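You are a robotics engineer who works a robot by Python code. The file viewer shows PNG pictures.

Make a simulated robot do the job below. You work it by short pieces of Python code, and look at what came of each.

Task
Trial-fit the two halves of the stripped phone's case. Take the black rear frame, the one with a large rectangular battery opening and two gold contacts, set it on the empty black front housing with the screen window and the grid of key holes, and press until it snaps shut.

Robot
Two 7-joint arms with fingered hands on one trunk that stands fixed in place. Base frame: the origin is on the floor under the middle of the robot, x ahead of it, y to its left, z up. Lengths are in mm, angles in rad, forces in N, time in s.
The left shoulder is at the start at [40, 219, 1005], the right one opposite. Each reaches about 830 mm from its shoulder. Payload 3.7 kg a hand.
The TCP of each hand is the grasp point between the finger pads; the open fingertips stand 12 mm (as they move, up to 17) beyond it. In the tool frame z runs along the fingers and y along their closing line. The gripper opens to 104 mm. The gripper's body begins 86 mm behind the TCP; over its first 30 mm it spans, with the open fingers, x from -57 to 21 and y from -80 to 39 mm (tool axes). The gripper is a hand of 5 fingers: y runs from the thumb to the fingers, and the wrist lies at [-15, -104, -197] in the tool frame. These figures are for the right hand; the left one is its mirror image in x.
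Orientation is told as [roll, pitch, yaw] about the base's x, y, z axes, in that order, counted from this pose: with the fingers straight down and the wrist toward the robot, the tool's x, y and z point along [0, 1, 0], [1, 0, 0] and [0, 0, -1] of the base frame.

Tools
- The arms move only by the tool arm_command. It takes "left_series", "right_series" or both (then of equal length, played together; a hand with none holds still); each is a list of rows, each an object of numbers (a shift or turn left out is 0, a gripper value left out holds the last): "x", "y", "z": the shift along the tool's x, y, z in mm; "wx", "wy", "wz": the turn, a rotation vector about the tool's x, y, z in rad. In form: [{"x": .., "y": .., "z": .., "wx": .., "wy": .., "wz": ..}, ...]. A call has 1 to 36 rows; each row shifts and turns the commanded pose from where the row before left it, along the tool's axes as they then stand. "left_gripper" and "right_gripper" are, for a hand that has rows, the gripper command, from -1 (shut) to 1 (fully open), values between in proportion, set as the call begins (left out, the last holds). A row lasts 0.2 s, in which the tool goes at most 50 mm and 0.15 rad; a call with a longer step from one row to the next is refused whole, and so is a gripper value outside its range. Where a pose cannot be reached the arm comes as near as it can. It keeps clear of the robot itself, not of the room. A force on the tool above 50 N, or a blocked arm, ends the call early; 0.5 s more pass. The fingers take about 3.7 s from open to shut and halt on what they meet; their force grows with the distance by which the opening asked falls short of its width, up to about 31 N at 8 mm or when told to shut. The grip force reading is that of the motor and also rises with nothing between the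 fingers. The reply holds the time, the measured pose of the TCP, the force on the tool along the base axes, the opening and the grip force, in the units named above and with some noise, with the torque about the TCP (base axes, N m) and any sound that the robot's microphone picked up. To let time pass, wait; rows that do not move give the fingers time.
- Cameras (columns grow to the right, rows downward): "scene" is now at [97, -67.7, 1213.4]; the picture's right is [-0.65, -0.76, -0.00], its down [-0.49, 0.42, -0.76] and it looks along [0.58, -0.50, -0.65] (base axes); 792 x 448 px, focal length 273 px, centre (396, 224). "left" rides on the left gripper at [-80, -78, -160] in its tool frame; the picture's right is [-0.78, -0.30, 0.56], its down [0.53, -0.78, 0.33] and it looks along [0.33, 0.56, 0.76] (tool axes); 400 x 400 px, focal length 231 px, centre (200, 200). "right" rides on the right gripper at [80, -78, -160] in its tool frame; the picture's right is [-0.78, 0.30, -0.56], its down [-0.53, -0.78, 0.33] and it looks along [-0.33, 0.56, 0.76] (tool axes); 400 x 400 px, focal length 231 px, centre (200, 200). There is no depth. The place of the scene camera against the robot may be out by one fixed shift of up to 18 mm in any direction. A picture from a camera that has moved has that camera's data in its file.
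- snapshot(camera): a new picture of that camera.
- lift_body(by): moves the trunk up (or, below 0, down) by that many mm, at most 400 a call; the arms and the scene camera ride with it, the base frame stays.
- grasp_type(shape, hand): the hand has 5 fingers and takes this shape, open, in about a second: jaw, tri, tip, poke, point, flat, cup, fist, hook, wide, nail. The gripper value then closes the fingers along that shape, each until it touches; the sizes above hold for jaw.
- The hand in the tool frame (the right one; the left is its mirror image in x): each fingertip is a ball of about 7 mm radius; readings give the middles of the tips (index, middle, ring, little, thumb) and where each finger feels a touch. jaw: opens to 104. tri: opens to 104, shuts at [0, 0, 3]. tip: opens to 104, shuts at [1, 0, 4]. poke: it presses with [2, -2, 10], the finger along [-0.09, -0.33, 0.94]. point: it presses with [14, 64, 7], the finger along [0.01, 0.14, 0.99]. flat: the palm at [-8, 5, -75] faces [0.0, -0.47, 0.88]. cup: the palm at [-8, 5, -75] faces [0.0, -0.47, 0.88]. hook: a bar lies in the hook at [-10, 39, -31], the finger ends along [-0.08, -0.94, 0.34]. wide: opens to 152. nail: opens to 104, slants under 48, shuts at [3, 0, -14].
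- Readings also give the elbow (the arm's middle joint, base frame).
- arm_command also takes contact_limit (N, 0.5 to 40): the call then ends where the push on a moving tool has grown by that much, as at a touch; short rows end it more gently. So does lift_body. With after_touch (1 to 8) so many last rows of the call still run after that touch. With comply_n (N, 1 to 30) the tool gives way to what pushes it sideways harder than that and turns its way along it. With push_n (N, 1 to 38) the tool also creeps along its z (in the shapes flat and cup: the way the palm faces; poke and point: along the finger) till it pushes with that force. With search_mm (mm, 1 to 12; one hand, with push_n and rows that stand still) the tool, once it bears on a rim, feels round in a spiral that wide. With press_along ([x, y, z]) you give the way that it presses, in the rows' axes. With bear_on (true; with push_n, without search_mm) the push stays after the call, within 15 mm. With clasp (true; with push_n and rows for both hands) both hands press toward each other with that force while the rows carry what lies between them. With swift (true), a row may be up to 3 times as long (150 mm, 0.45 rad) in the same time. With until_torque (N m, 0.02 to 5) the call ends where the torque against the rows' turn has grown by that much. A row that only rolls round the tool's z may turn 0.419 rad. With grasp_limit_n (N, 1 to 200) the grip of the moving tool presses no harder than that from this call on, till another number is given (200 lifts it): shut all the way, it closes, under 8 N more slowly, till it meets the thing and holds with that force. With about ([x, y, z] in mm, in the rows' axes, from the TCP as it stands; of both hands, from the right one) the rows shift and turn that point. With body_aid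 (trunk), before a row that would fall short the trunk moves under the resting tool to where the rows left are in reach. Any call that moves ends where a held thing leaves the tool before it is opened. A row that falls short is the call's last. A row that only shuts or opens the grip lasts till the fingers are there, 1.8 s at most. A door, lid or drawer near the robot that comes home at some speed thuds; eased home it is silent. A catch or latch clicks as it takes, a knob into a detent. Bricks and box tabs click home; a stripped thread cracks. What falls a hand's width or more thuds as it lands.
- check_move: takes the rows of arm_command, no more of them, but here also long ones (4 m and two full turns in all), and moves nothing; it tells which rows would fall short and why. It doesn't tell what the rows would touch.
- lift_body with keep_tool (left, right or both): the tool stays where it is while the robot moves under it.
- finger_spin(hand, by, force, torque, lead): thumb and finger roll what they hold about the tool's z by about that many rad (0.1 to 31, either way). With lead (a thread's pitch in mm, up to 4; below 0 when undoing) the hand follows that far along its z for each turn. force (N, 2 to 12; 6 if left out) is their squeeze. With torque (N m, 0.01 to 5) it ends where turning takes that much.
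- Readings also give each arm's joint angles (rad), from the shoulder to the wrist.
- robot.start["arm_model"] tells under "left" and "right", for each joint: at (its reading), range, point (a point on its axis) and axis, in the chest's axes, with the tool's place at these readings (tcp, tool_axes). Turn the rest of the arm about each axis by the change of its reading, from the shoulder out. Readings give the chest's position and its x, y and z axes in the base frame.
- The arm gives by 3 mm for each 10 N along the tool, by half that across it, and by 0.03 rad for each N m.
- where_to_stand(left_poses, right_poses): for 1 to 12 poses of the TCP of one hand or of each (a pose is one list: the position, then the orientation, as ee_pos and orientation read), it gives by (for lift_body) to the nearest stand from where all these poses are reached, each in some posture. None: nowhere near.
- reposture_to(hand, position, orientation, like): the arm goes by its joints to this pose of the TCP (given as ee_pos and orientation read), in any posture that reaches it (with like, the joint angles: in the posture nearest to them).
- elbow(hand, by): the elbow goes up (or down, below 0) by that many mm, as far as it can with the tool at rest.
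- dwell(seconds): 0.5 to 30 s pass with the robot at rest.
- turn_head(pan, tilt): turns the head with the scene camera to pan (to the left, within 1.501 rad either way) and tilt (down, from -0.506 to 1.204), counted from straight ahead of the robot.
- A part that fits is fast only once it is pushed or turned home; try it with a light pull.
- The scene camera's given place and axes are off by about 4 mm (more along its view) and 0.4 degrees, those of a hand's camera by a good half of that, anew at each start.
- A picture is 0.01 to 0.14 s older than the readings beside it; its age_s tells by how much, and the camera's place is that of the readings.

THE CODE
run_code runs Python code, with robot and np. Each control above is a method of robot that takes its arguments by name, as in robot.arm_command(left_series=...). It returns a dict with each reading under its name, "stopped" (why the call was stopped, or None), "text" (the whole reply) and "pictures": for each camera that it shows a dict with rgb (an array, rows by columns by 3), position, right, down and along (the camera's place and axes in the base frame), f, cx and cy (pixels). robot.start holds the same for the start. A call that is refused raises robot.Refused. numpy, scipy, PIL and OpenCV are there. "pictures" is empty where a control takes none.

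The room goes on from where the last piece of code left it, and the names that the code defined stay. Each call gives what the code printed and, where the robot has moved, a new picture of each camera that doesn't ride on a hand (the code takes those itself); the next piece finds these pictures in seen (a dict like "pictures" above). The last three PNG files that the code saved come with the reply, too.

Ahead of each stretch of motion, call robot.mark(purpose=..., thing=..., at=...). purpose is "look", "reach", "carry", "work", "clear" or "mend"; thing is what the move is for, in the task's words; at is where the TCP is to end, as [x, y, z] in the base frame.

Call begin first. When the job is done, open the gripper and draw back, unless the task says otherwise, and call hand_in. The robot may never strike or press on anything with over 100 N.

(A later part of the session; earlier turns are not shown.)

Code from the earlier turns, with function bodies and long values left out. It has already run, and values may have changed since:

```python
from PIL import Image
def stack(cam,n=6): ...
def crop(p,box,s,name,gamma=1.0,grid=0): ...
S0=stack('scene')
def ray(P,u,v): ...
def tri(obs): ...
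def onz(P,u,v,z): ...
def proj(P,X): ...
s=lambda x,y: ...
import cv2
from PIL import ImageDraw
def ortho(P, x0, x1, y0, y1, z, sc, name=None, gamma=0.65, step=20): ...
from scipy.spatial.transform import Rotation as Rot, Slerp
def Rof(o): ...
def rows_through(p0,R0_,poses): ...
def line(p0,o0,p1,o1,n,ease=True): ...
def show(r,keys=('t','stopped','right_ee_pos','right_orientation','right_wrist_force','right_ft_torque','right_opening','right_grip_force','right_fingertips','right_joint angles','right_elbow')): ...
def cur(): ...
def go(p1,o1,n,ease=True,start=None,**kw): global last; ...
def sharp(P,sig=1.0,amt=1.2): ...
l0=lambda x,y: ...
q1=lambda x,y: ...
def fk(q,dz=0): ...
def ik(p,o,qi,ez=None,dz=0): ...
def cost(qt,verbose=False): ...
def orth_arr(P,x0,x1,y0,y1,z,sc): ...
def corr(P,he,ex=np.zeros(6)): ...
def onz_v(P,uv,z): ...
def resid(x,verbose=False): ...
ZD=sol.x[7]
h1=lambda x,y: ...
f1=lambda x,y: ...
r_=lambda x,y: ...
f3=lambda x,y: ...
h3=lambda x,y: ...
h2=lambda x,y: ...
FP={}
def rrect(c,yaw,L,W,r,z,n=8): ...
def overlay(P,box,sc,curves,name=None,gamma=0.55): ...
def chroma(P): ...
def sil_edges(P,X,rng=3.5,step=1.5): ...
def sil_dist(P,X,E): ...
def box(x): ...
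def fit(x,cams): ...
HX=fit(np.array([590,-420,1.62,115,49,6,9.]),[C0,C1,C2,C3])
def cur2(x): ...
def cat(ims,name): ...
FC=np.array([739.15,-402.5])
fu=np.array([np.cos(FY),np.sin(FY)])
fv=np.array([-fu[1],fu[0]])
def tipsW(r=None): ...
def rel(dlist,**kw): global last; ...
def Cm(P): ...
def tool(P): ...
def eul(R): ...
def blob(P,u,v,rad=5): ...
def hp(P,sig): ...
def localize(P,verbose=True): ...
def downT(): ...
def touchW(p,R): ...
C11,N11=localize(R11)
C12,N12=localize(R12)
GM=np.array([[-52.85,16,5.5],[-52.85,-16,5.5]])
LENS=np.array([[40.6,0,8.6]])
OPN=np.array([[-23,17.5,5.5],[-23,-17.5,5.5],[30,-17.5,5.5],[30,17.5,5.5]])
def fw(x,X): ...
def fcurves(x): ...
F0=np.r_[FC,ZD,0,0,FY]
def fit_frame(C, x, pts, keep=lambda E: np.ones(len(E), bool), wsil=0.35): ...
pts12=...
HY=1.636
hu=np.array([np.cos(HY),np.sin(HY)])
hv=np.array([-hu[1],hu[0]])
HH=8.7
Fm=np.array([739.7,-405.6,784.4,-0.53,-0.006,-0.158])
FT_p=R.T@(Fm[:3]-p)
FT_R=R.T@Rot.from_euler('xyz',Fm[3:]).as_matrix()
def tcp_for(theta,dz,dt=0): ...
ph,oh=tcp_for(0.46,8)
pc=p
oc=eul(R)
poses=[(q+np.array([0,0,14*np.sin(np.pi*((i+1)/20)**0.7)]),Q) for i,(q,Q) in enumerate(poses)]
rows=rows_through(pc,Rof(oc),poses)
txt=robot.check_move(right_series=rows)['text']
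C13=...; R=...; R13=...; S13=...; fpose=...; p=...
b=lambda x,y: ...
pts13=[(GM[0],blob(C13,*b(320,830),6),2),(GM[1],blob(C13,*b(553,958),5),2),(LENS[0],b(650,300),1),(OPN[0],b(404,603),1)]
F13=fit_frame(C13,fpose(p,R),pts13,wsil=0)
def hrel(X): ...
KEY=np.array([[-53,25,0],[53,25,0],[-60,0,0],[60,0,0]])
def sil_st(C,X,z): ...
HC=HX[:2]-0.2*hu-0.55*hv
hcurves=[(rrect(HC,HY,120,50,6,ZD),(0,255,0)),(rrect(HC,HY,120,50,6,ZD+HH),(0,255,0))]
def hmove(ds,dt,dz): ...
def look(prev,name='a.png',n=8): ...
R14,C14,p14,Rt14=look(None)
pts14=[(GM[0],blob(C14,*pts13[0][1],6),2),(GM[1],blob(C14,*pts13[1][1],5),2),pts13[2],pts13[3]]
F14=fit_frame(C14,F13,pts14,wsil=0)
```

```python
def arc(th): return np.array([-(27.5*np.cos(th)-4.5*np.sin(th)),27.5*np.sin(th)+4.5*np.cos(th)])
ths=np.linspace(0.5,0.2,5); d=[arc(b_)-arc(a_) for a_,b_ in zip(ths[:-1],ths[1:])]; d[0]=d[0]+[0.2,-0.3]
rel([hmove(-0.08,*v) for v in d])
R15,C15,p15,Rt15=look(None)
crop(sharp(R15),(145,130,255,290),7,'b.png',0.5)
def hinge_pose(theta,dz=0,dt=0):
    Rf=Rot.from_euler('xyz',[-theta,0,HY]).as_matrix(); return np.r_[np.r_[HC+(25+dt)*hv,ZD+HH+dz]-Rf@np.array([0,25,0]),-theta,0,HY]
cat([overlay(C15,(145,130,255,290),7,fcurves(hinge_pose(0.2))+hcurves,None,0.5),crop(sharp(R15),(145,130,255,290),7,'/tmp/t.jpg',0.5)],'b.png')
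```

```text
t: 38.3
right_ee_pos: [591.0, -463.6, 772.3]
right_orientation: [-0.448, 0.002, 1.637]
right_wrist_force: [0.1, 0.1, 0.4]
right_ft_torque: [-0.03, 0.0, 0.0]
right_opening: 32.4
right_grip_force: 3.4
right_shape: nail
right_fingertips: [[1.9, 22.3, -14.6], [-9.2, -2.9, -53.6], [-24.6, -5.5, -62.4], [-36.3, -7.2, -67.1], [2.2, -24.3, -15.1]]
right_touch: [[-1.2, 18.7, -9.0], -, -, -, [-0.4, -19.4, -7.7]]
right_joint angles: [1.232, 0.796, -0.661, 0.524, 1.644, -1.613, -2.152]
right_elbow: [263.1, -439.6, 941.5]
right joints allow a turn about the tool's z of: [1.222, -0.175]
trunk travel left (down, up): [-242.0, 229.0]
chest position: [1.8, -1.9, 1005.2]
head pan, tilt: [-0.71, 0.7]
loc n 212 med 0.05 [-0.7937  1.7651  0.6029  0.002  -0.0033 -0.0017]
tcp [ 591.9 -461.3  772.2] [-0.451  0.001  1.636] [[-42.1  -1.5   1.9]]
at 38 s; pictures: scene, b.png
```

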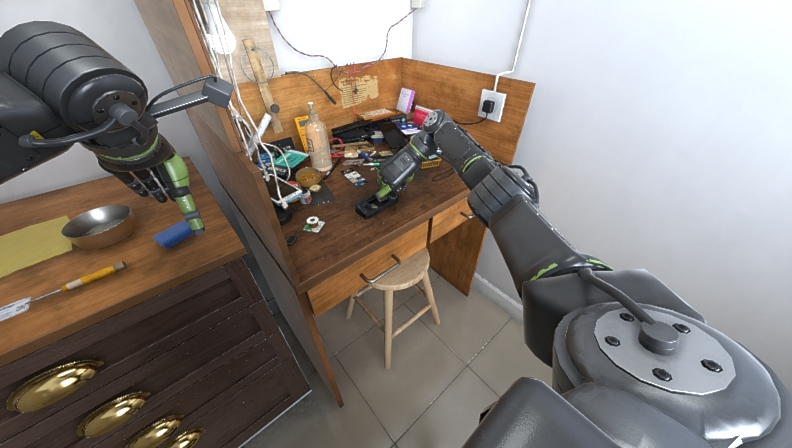

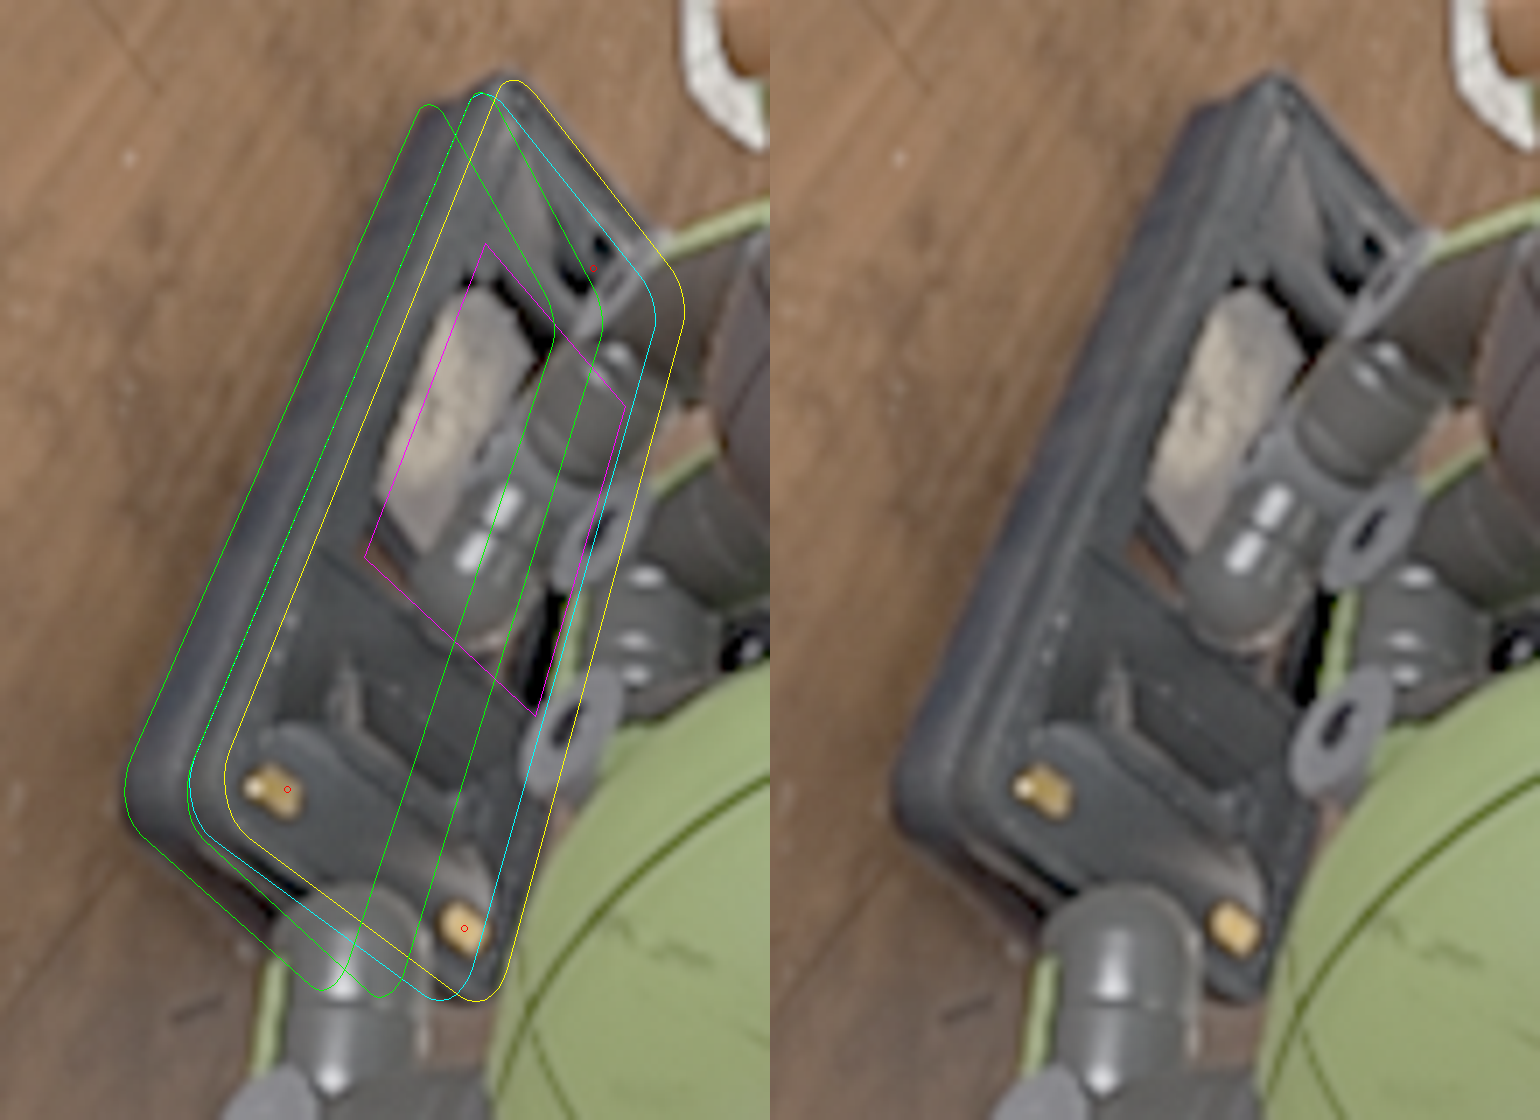

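```python
b=lambda x,y:np.array([145+x/7,130+y/7])
pts15=[(GM[0],blob(C15,*b(275,790),6),2),(GM[1],blob(C15,*b(464,928),5),2),(LENS[0],b(588,267),1),(OPN[0],b(353,555),1)]
F15=fit_frame(C15,hinge_pose(0.25),pts15,wsil=0); print(hrel(fw(F15,KEY)))
for F,p,R in ((F14,p14,Rt14),(F15,p15,Rt15)):
    Rf=Rot.from_euler('xyz',F[3:]).as_matrix()
    print([ (Rf.T@(R@np.array(t)+p-F[:3])).round(1) for t in ([-4.1,0,-8.2],[0,0,-8.2],[4,0,-8.2])])
# flat reference: frame on the desk in the closed grip
g=[blob(C11,*proj(C11,fw(F0,GM[i])),5) for i in (0,1)]
W=np.array([onz(C11,*q,ZD+5.5) for q in g]); print((W[:,:2]-FC)@fu,(W[:,:2]-FC)@fv)
S15=stack('scene',8)
cat([overlay(C15,(155,215,230,285),12,fcurves(F15)+hcurves,None,0.5),crop(sharp(R15),(155,215,230,285),12,'/tmp/t.jpg',0.5)],'a.png')
cat([crop(sharp(S0),(345,175,415,230),12,'/tmp/t.jpg',0.5),crop(sharp(S15),(345,175,415,230),12,'/tmp/t.jpg',0.5)],'c.png')
```

```text
pts only [ 586.39  -420.068  775.316   -0.257    0.001    1.635]
[[-53.6  25.6  -1.3]
 [ 52.4  25.4  -1.4]
 [-60.6   1.4   5.1]
 [ 59.4   1.2   4.9]]
[array([-41.2,  -4.5,   3.7]), array([-41.2,  -0.4,   3.9]), array([-41.2,   3.6,   4.2])]
[array([-41.4,  -4.4,   5. ]), array([-41.4,  -0.4,   4.2]), array([-41.5,   3.6,   3.5])]
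[-51.4128657  -51.60929366] [ 16.54544984 -15.57261294]
at 38 s; pictures: a.png, c.png
```

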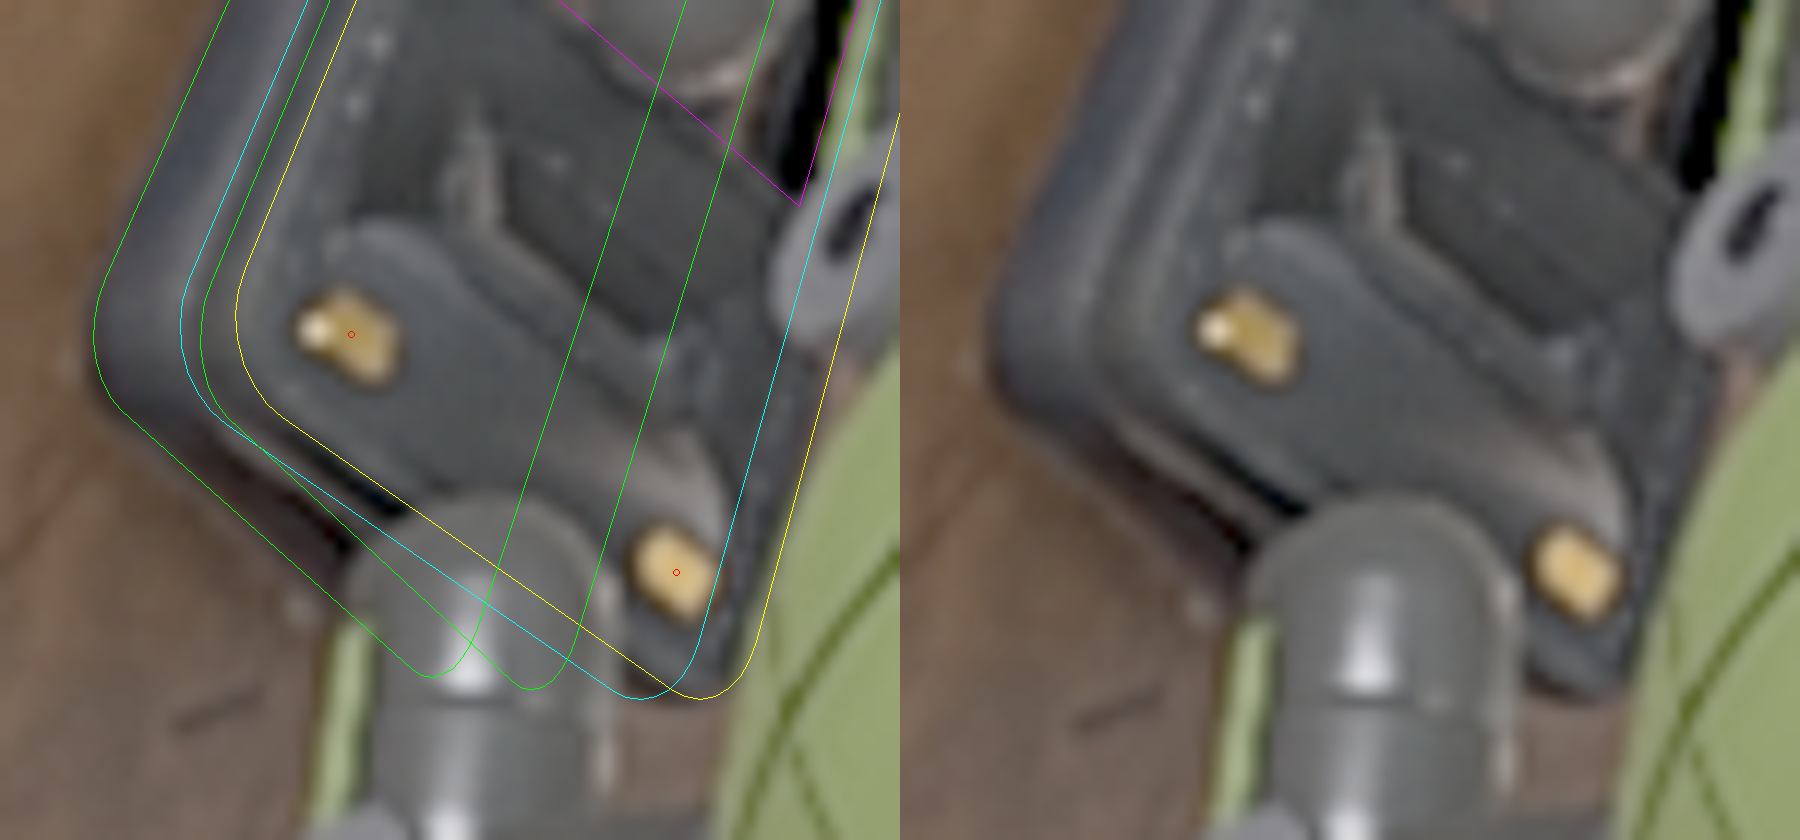

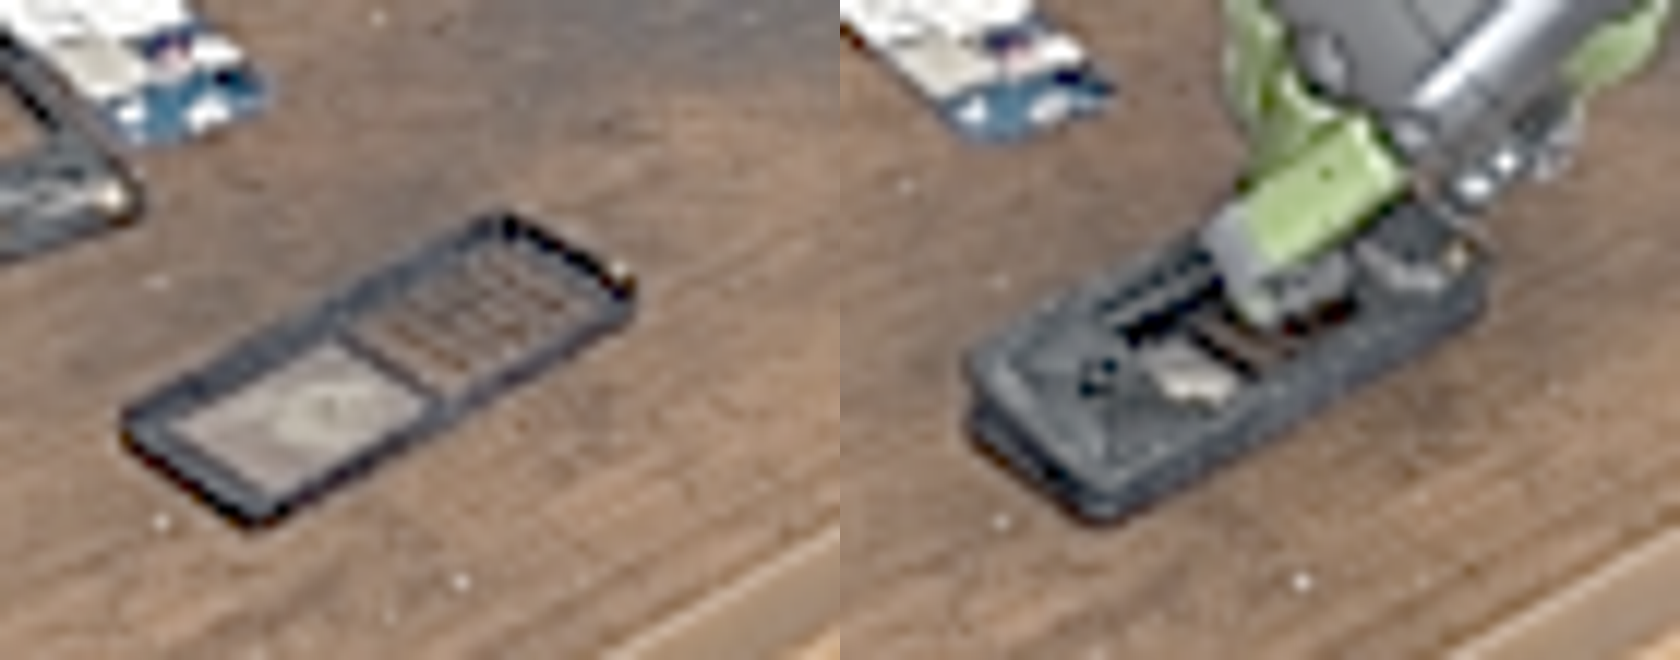

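```python
rel([hmove(0.2,-0.9,-1.7),hmove(0.2,-0.7,-1.7),hmove(0.1,-0.45,-1.5),hmove(0.0,-0.25,-1.3)],contact_limit=4)
R16,C16,p16,Rt16=look(None)
Fg=hinge_pose(0.0,-1.3)
g=[blob(C16,*proj(C16,fw(Fg,GM[i])),5.5) for i in (0,1)]
for z in (-1.3,0): print(z,hrel([onz(C16,*q,ZD+HH+z+5.5) for q in g]))
cat([overlay(C16,(150,125,260,285),7,fcurves(Fg)+hcurves[:1],None,0.5),crop(sharp(R16),(150,125,260,285),7,'/tmp/t.jpg',0.5)],'b.png')
S16=stack('scene',8)
cat([crop(sharp(S0),(345,175,415,230),12,'/tmp/t.jpg',0.5),crop(sharp(S16),(345,175,415,230),12,'/tmp/t.jpg',0.5)],'c.png')
```

```text
t: 39.4
right_ee_pos: [592.7, -463.8, 766.7]
right_orientation: [-0.448, 0.002, 1.637]
right_wrist_force: [0.2, -0.1, 2.6]
right_ft_torque: [0.01, 0.02, -0.04]
right_opening: 32.6
right_grip_force: 2.9
right_shape: nail
right_fingertips: [[1.9, 22.3, -14.6], [-9.2, -2.9, -53.6], [-24.6, -5.5, -62.4], [-36.3, -7.2, -67.1], [2.2, -24.3, -15.1]]
right_touch: [[0.1, 18.0, -9.4], -, -, -, [0.2, -19.3, -9.5]]
right_joint angles: [1.243, 0.778, -0.665, 0.482, 1.635, -1.609, -2.178]
right_elbow: [267.5, -434.4, 942.1]
right joints allow a turn about the tool's z of: [1.222, -0.175]
trunk travel left (down, up): [-242.0, 229.0]
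chest position: [1.8, -1.8, 1005.2]
head pan, tilt: [-0.71, 0.7]
loc n 210 med 0.06 [-0.8785  0.7308 -0.2844  0.0014 -0.0039 -0.0005]
tcp [ 594.1 -461.3  767.1] [-0.451  0.002  1.635] [[-42.3  -3.7  -3.2]]
-1.3 [[-53.1  15.4   4.2]
 [-52.8 -17.6   4.2]]
0 [[-53.9  16.9   5.5]
 [-53.6 -15.6   5.5]]
at 39 s; pictures: scene, b.png, c.png
```

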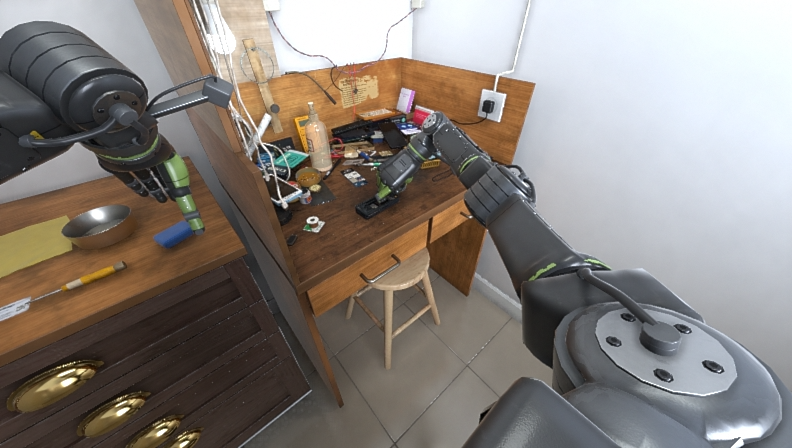

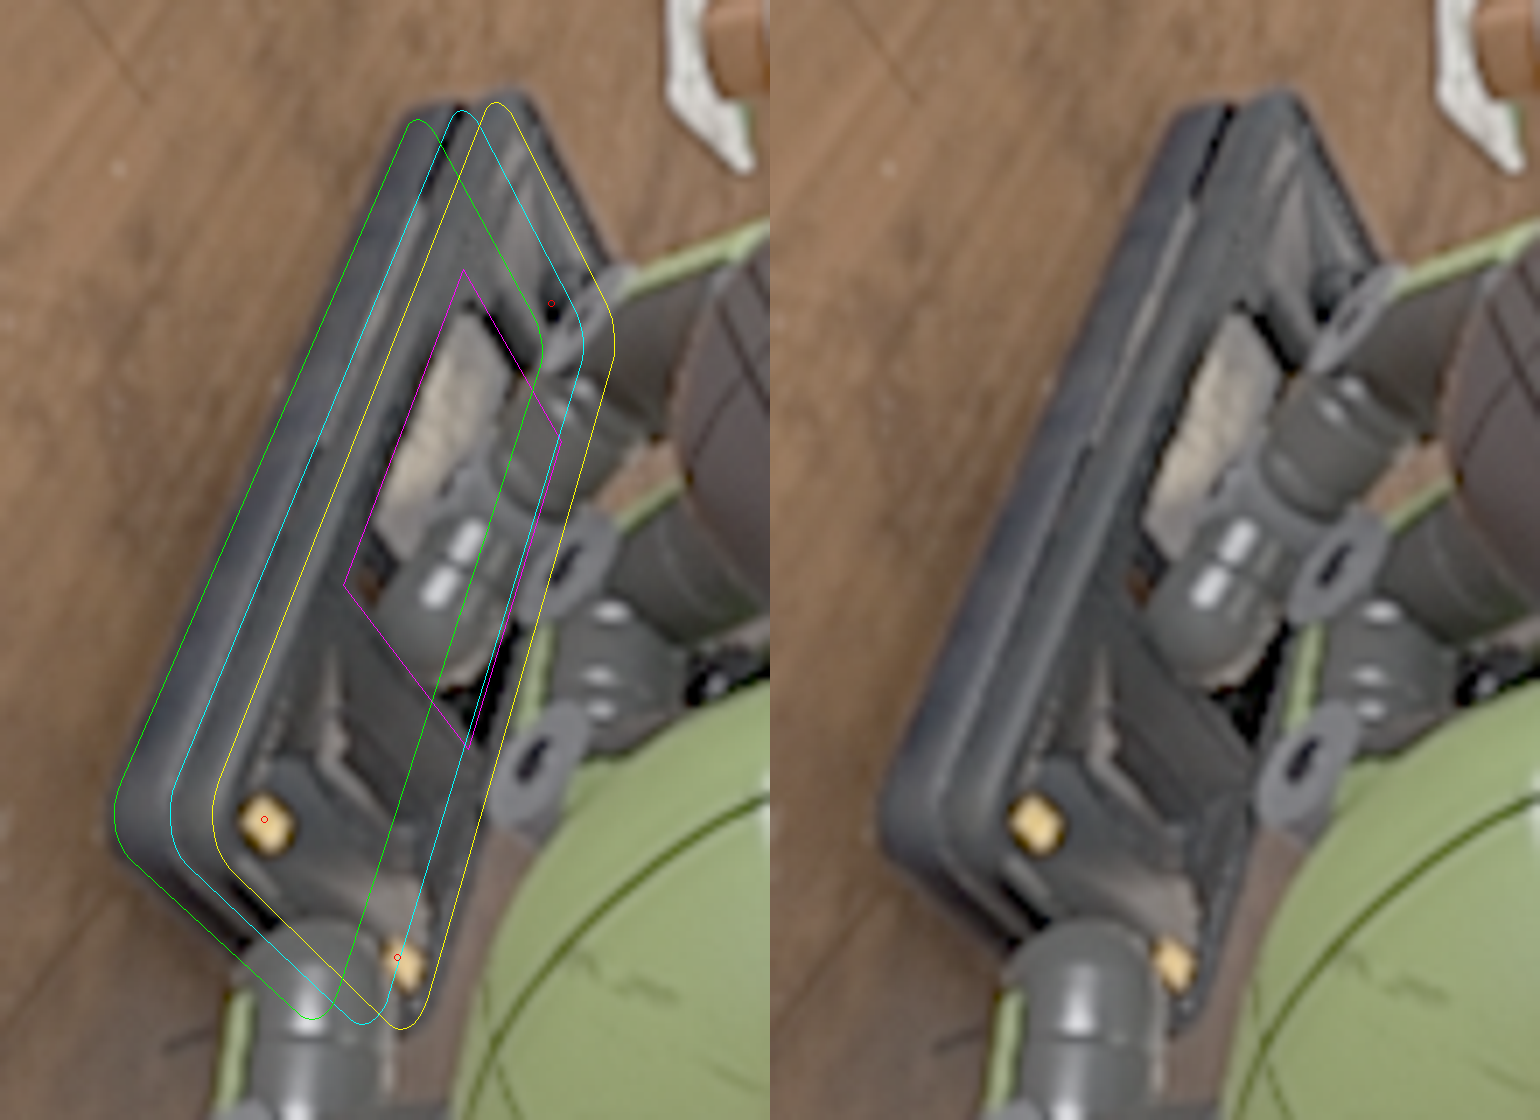

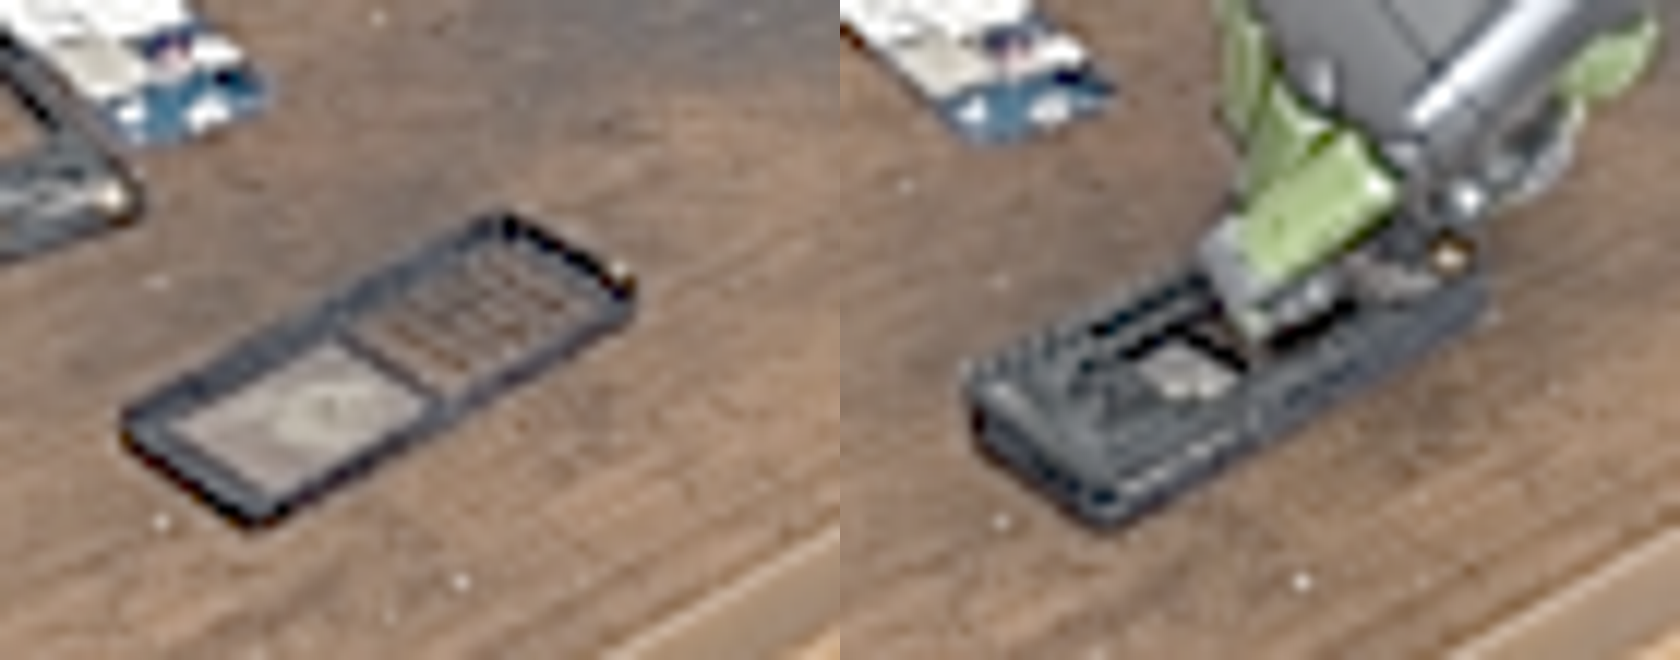

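```python
def side(C,t,s0=-75,s1=75,h0=-6,h1=24,sc=10,gamma=0.5):
    ss=s1-(np.arange(int((s1-s0)*sc))+.5)/sc; hh=h1-(np.arange(int((h1-h0)*sc))+.5)/sc
    Hh,Ss=np.meshgrid(hh,ss,indexing='ij'); X=np.concatenate([HC+Ss[...,None]*hu+t*hv,(ZD+Hh)[...,None]],-1); uv=proj(C,X)
    a=cv2.remap(np.asarray(sharp(C)['rgb']).astype(np.float32),(uv[...,0]-.5).astype(np.float32),(uv[...,1]-.5).astype(np.float32),cv2.INTER_CUBIC)
    im=Image.fromarray((255*(np.clip(a*1.5,0,255)/255)**0.7).astype(np.uint8)); d=ImageDraw.Draw(im)
    for s_ in (-60,-30,0,30,60):
        for h in (0,5,10,15): x,y=(s1-s_)*sc,(h1-h)*sc; d.line([x-5,y,x+5,y],fill=(0,255,0)); d.line([x,y-5,x,y+5],fill=(0,255,0))
    return im
def vcat(ims,name):
    W=Image.new('RGB',(max(i.width for i in ims),sum(i.height for i in ims)));y=0
    for i in ims: W.paste(i,(0,y)); y+=i.height
    W.save(name)
vcat([side(C,25) for C in (C13,C14,C15,C16)],'a.png')
```

```text
at 39 s; pictures: a.png
```

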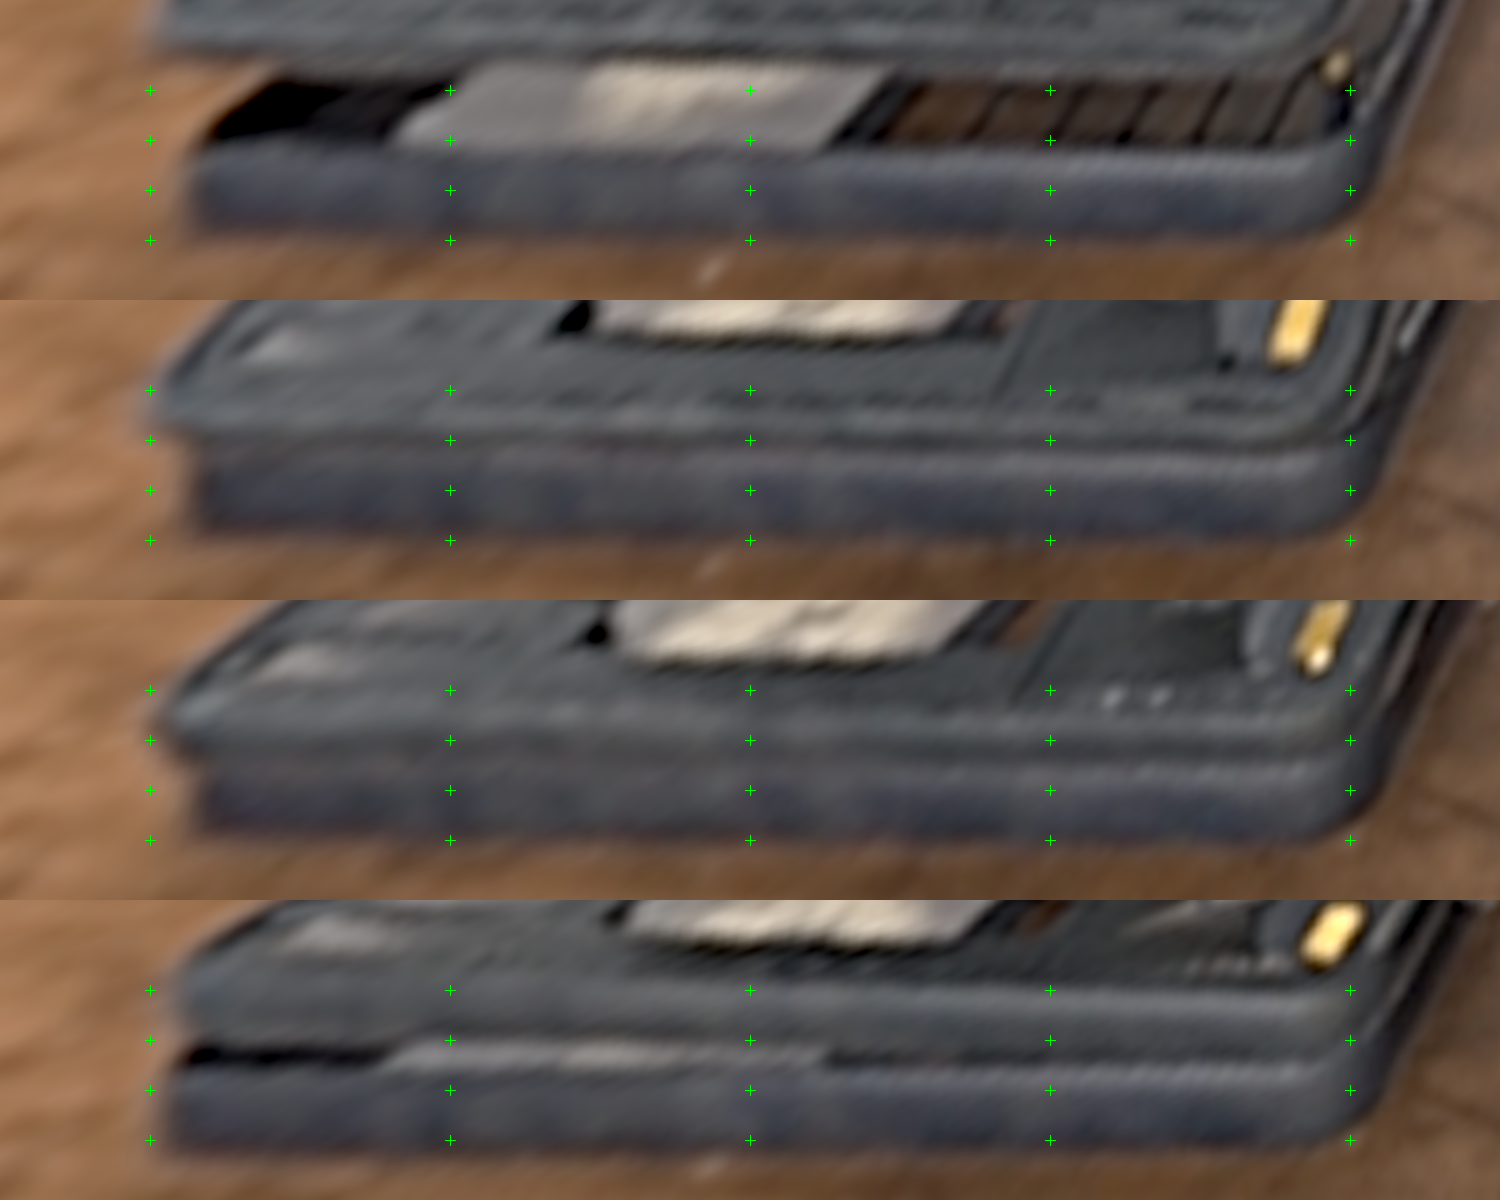

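```python
robot.mark(purpose='work',thing='black rear frame',at=[594,-461,764])
rel([[0,0,0]]*8,push_n=15,press_along=downT(),right_gripper=-1,grasp_limit_n=9)
R17,C17,p17,Rt17=look(None)
vcat([side(C,25) for C in (C13,C16,C17)],'a.png')
cat([crop(sharp(R16),(150,125,260,285),7,'/tmp/t.jpg',0.5),crop(sharp(R17),(150,125,260,285),7,'/tmp/t.jpg',0.5)],'b.png')
```

```text
t: 41.3
right_ee_pos: [593.0, -463.1, 759.6]
right_orientation: [-0.454, 0.003, 1.637]
right_wrist_force: [-2.0, -2.5, 11.8]
right_mean force: [-0.5, -1.06, 10.01]
right_ft_torque: [-0.01, 0.04, 0.0]
right_opening: 33.7
right_grip_force: 9.2
right_shape: nail
right_fingertips: [[1.4, 22.8, -14.7], [-8.9, -1.6, -59.0], [-25.1, -4.0, -64.7], [-37.0, -6.4, -69.4], [0.0, -25.0, -15.1]]
right_touch: [[-1.1, 17.7, -10.8], -, -, -, [-2.3, -18.8, -12.2]]
right_joint angles: [1.234, 0.77, -0.66, 0.461, 1.635, -1.595, -2.201]
right_elbow: [267.5, -430.8, 942.4]
right joints allow a turn about the tool's z of: [1.396, 0.0]
trunk travel left (down, up): [-242.0, 229.0]
chest position: [0.5, -2.1, 1004.7]
head pan, tilt: [-0.71, 0.7]
heard: snap
loc n 198 med 0.06 [-1.3526  2.0161 -0.4214  0.0008 -0.0035 -0.0004]
tcp [ 594.5 -460.7  760.4] [-0.458  0.001  1.634] [[-41.7  -4.1 -10. ]]
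at 41 s; pictures: scene, a.png, b.png
```

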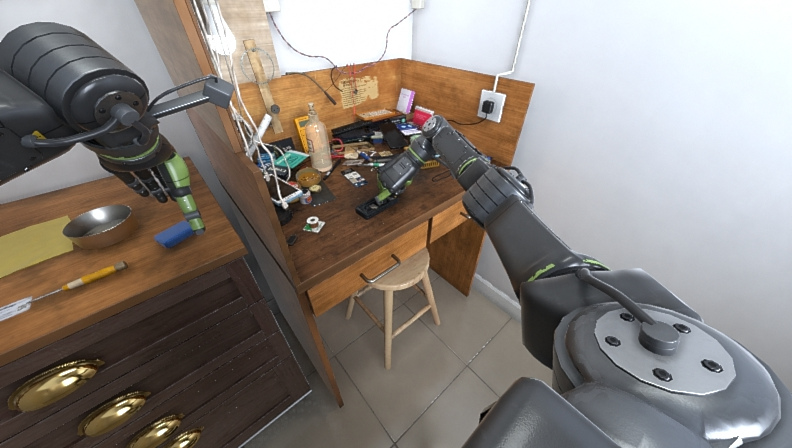

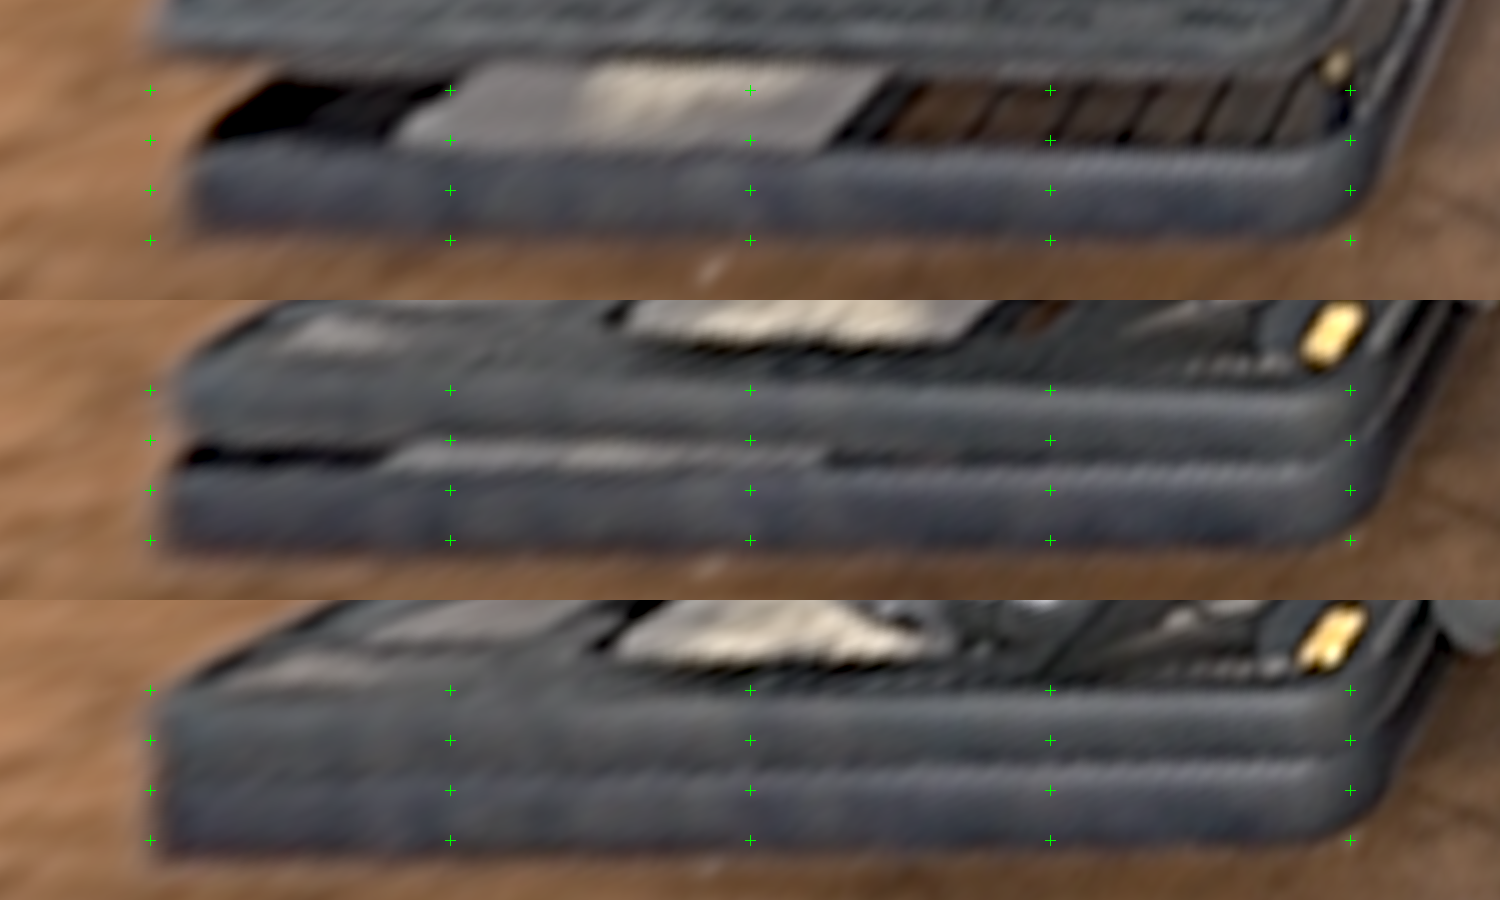

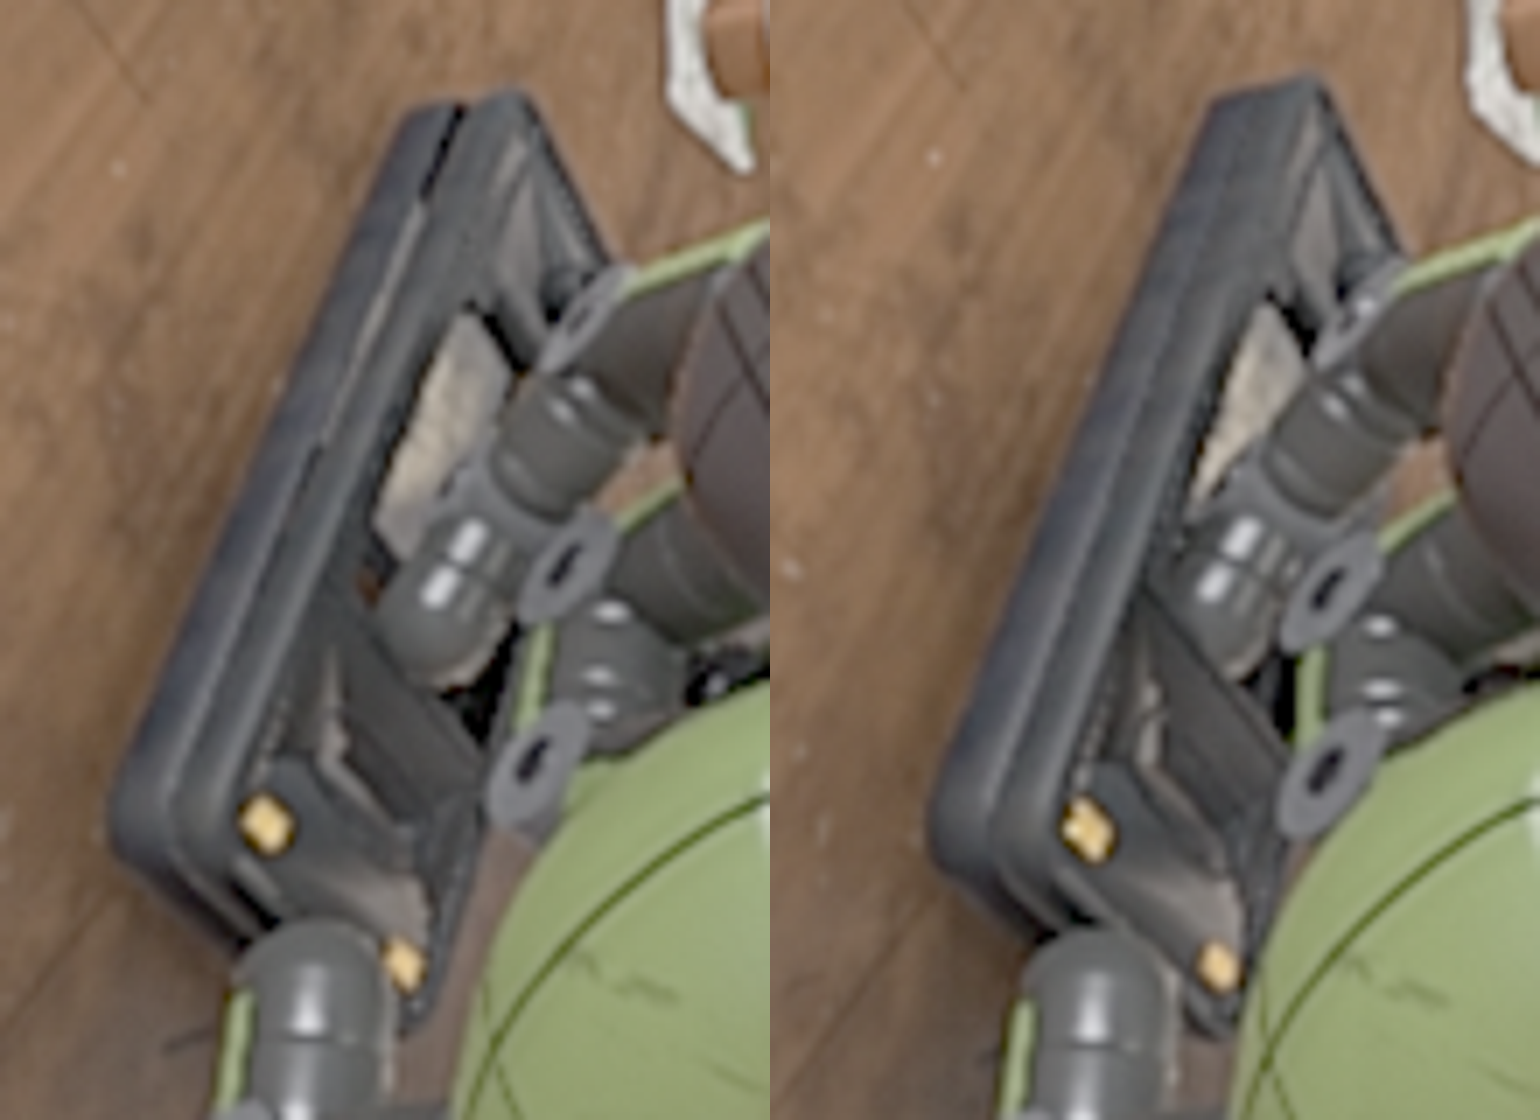

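```python
robot.mark(purpose='work',thing='black rear frame',at=[594,-461,767])
rel([[0,0,2.5],[0,0,3],[0,0,2.5]])
R18,C18,p18,Rt18=look(None)
vcat([side(C,25) for C in (C17,C18)],'a.png')
cat([crop(sharp(R17),(150,125,260,285),7,'/tmp/t.jpg',0.5),crop(sharp(R18),(150,125,260,285),7,'/tmp/t.jpg',0.5)],'b.png')
S18=stack('scene',8)
cat([crop(sharp(S16),(345,175,415,230),12,'/tmp/t.jpg',0.5),crop(sharp(S18),(345,175,415,230),12,'/tmp/t.jpg',0.5)],'c.png')
```

```text
t: 42.2
right_ee_pos: [594.1, -463.4, 760.7]
right_orientation: [-0.446, 0.004, 1.639]
right_wrist_force: [1.5, -0.1, 1.8]
right_ft_torque: [-0.05, 0.03, -0.01]
right_opening: 32.7
right_grip_force: 9.2
right_shape: nail
right_fingertips: [[1.6, 22.0, -14.3], [-8.9, -1.6, -59.0], [-25.1, -4.0, -64.7], [-37.0, -6.4, -69.4], [2.3, -24.8, -14.2]]
right_touch: [[-0.8, 18.2, -11.7], -, -, -, [-0.3, -19.1, -12.1]]
right_joint angles: [1.236, 0.773, -0.66, 0.475, 1.63, -1.602, -2.187]
right_elbow: [267.3, -433.1, 942.4]
right joints allow a turn about the tool's z of: [1.396, -0.175]
trunk travel left (down, up): [-242.0, 229.0]
chest position: [2.2, -1.7, 1004.8]
head pan, tilt: [-0.71, 0.7]
loc n 205 med 0.06 [ 0.702   1.5207 -1.789   0.003  -0.0035 -0.0012]
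tcp [ 594.8 -460.5  762. ] [-0.451  0.003  1.635] [[-41.5  -4.5  -8.3]]
at 42 s; pictures: scene, a.png, b.png, c.png
```

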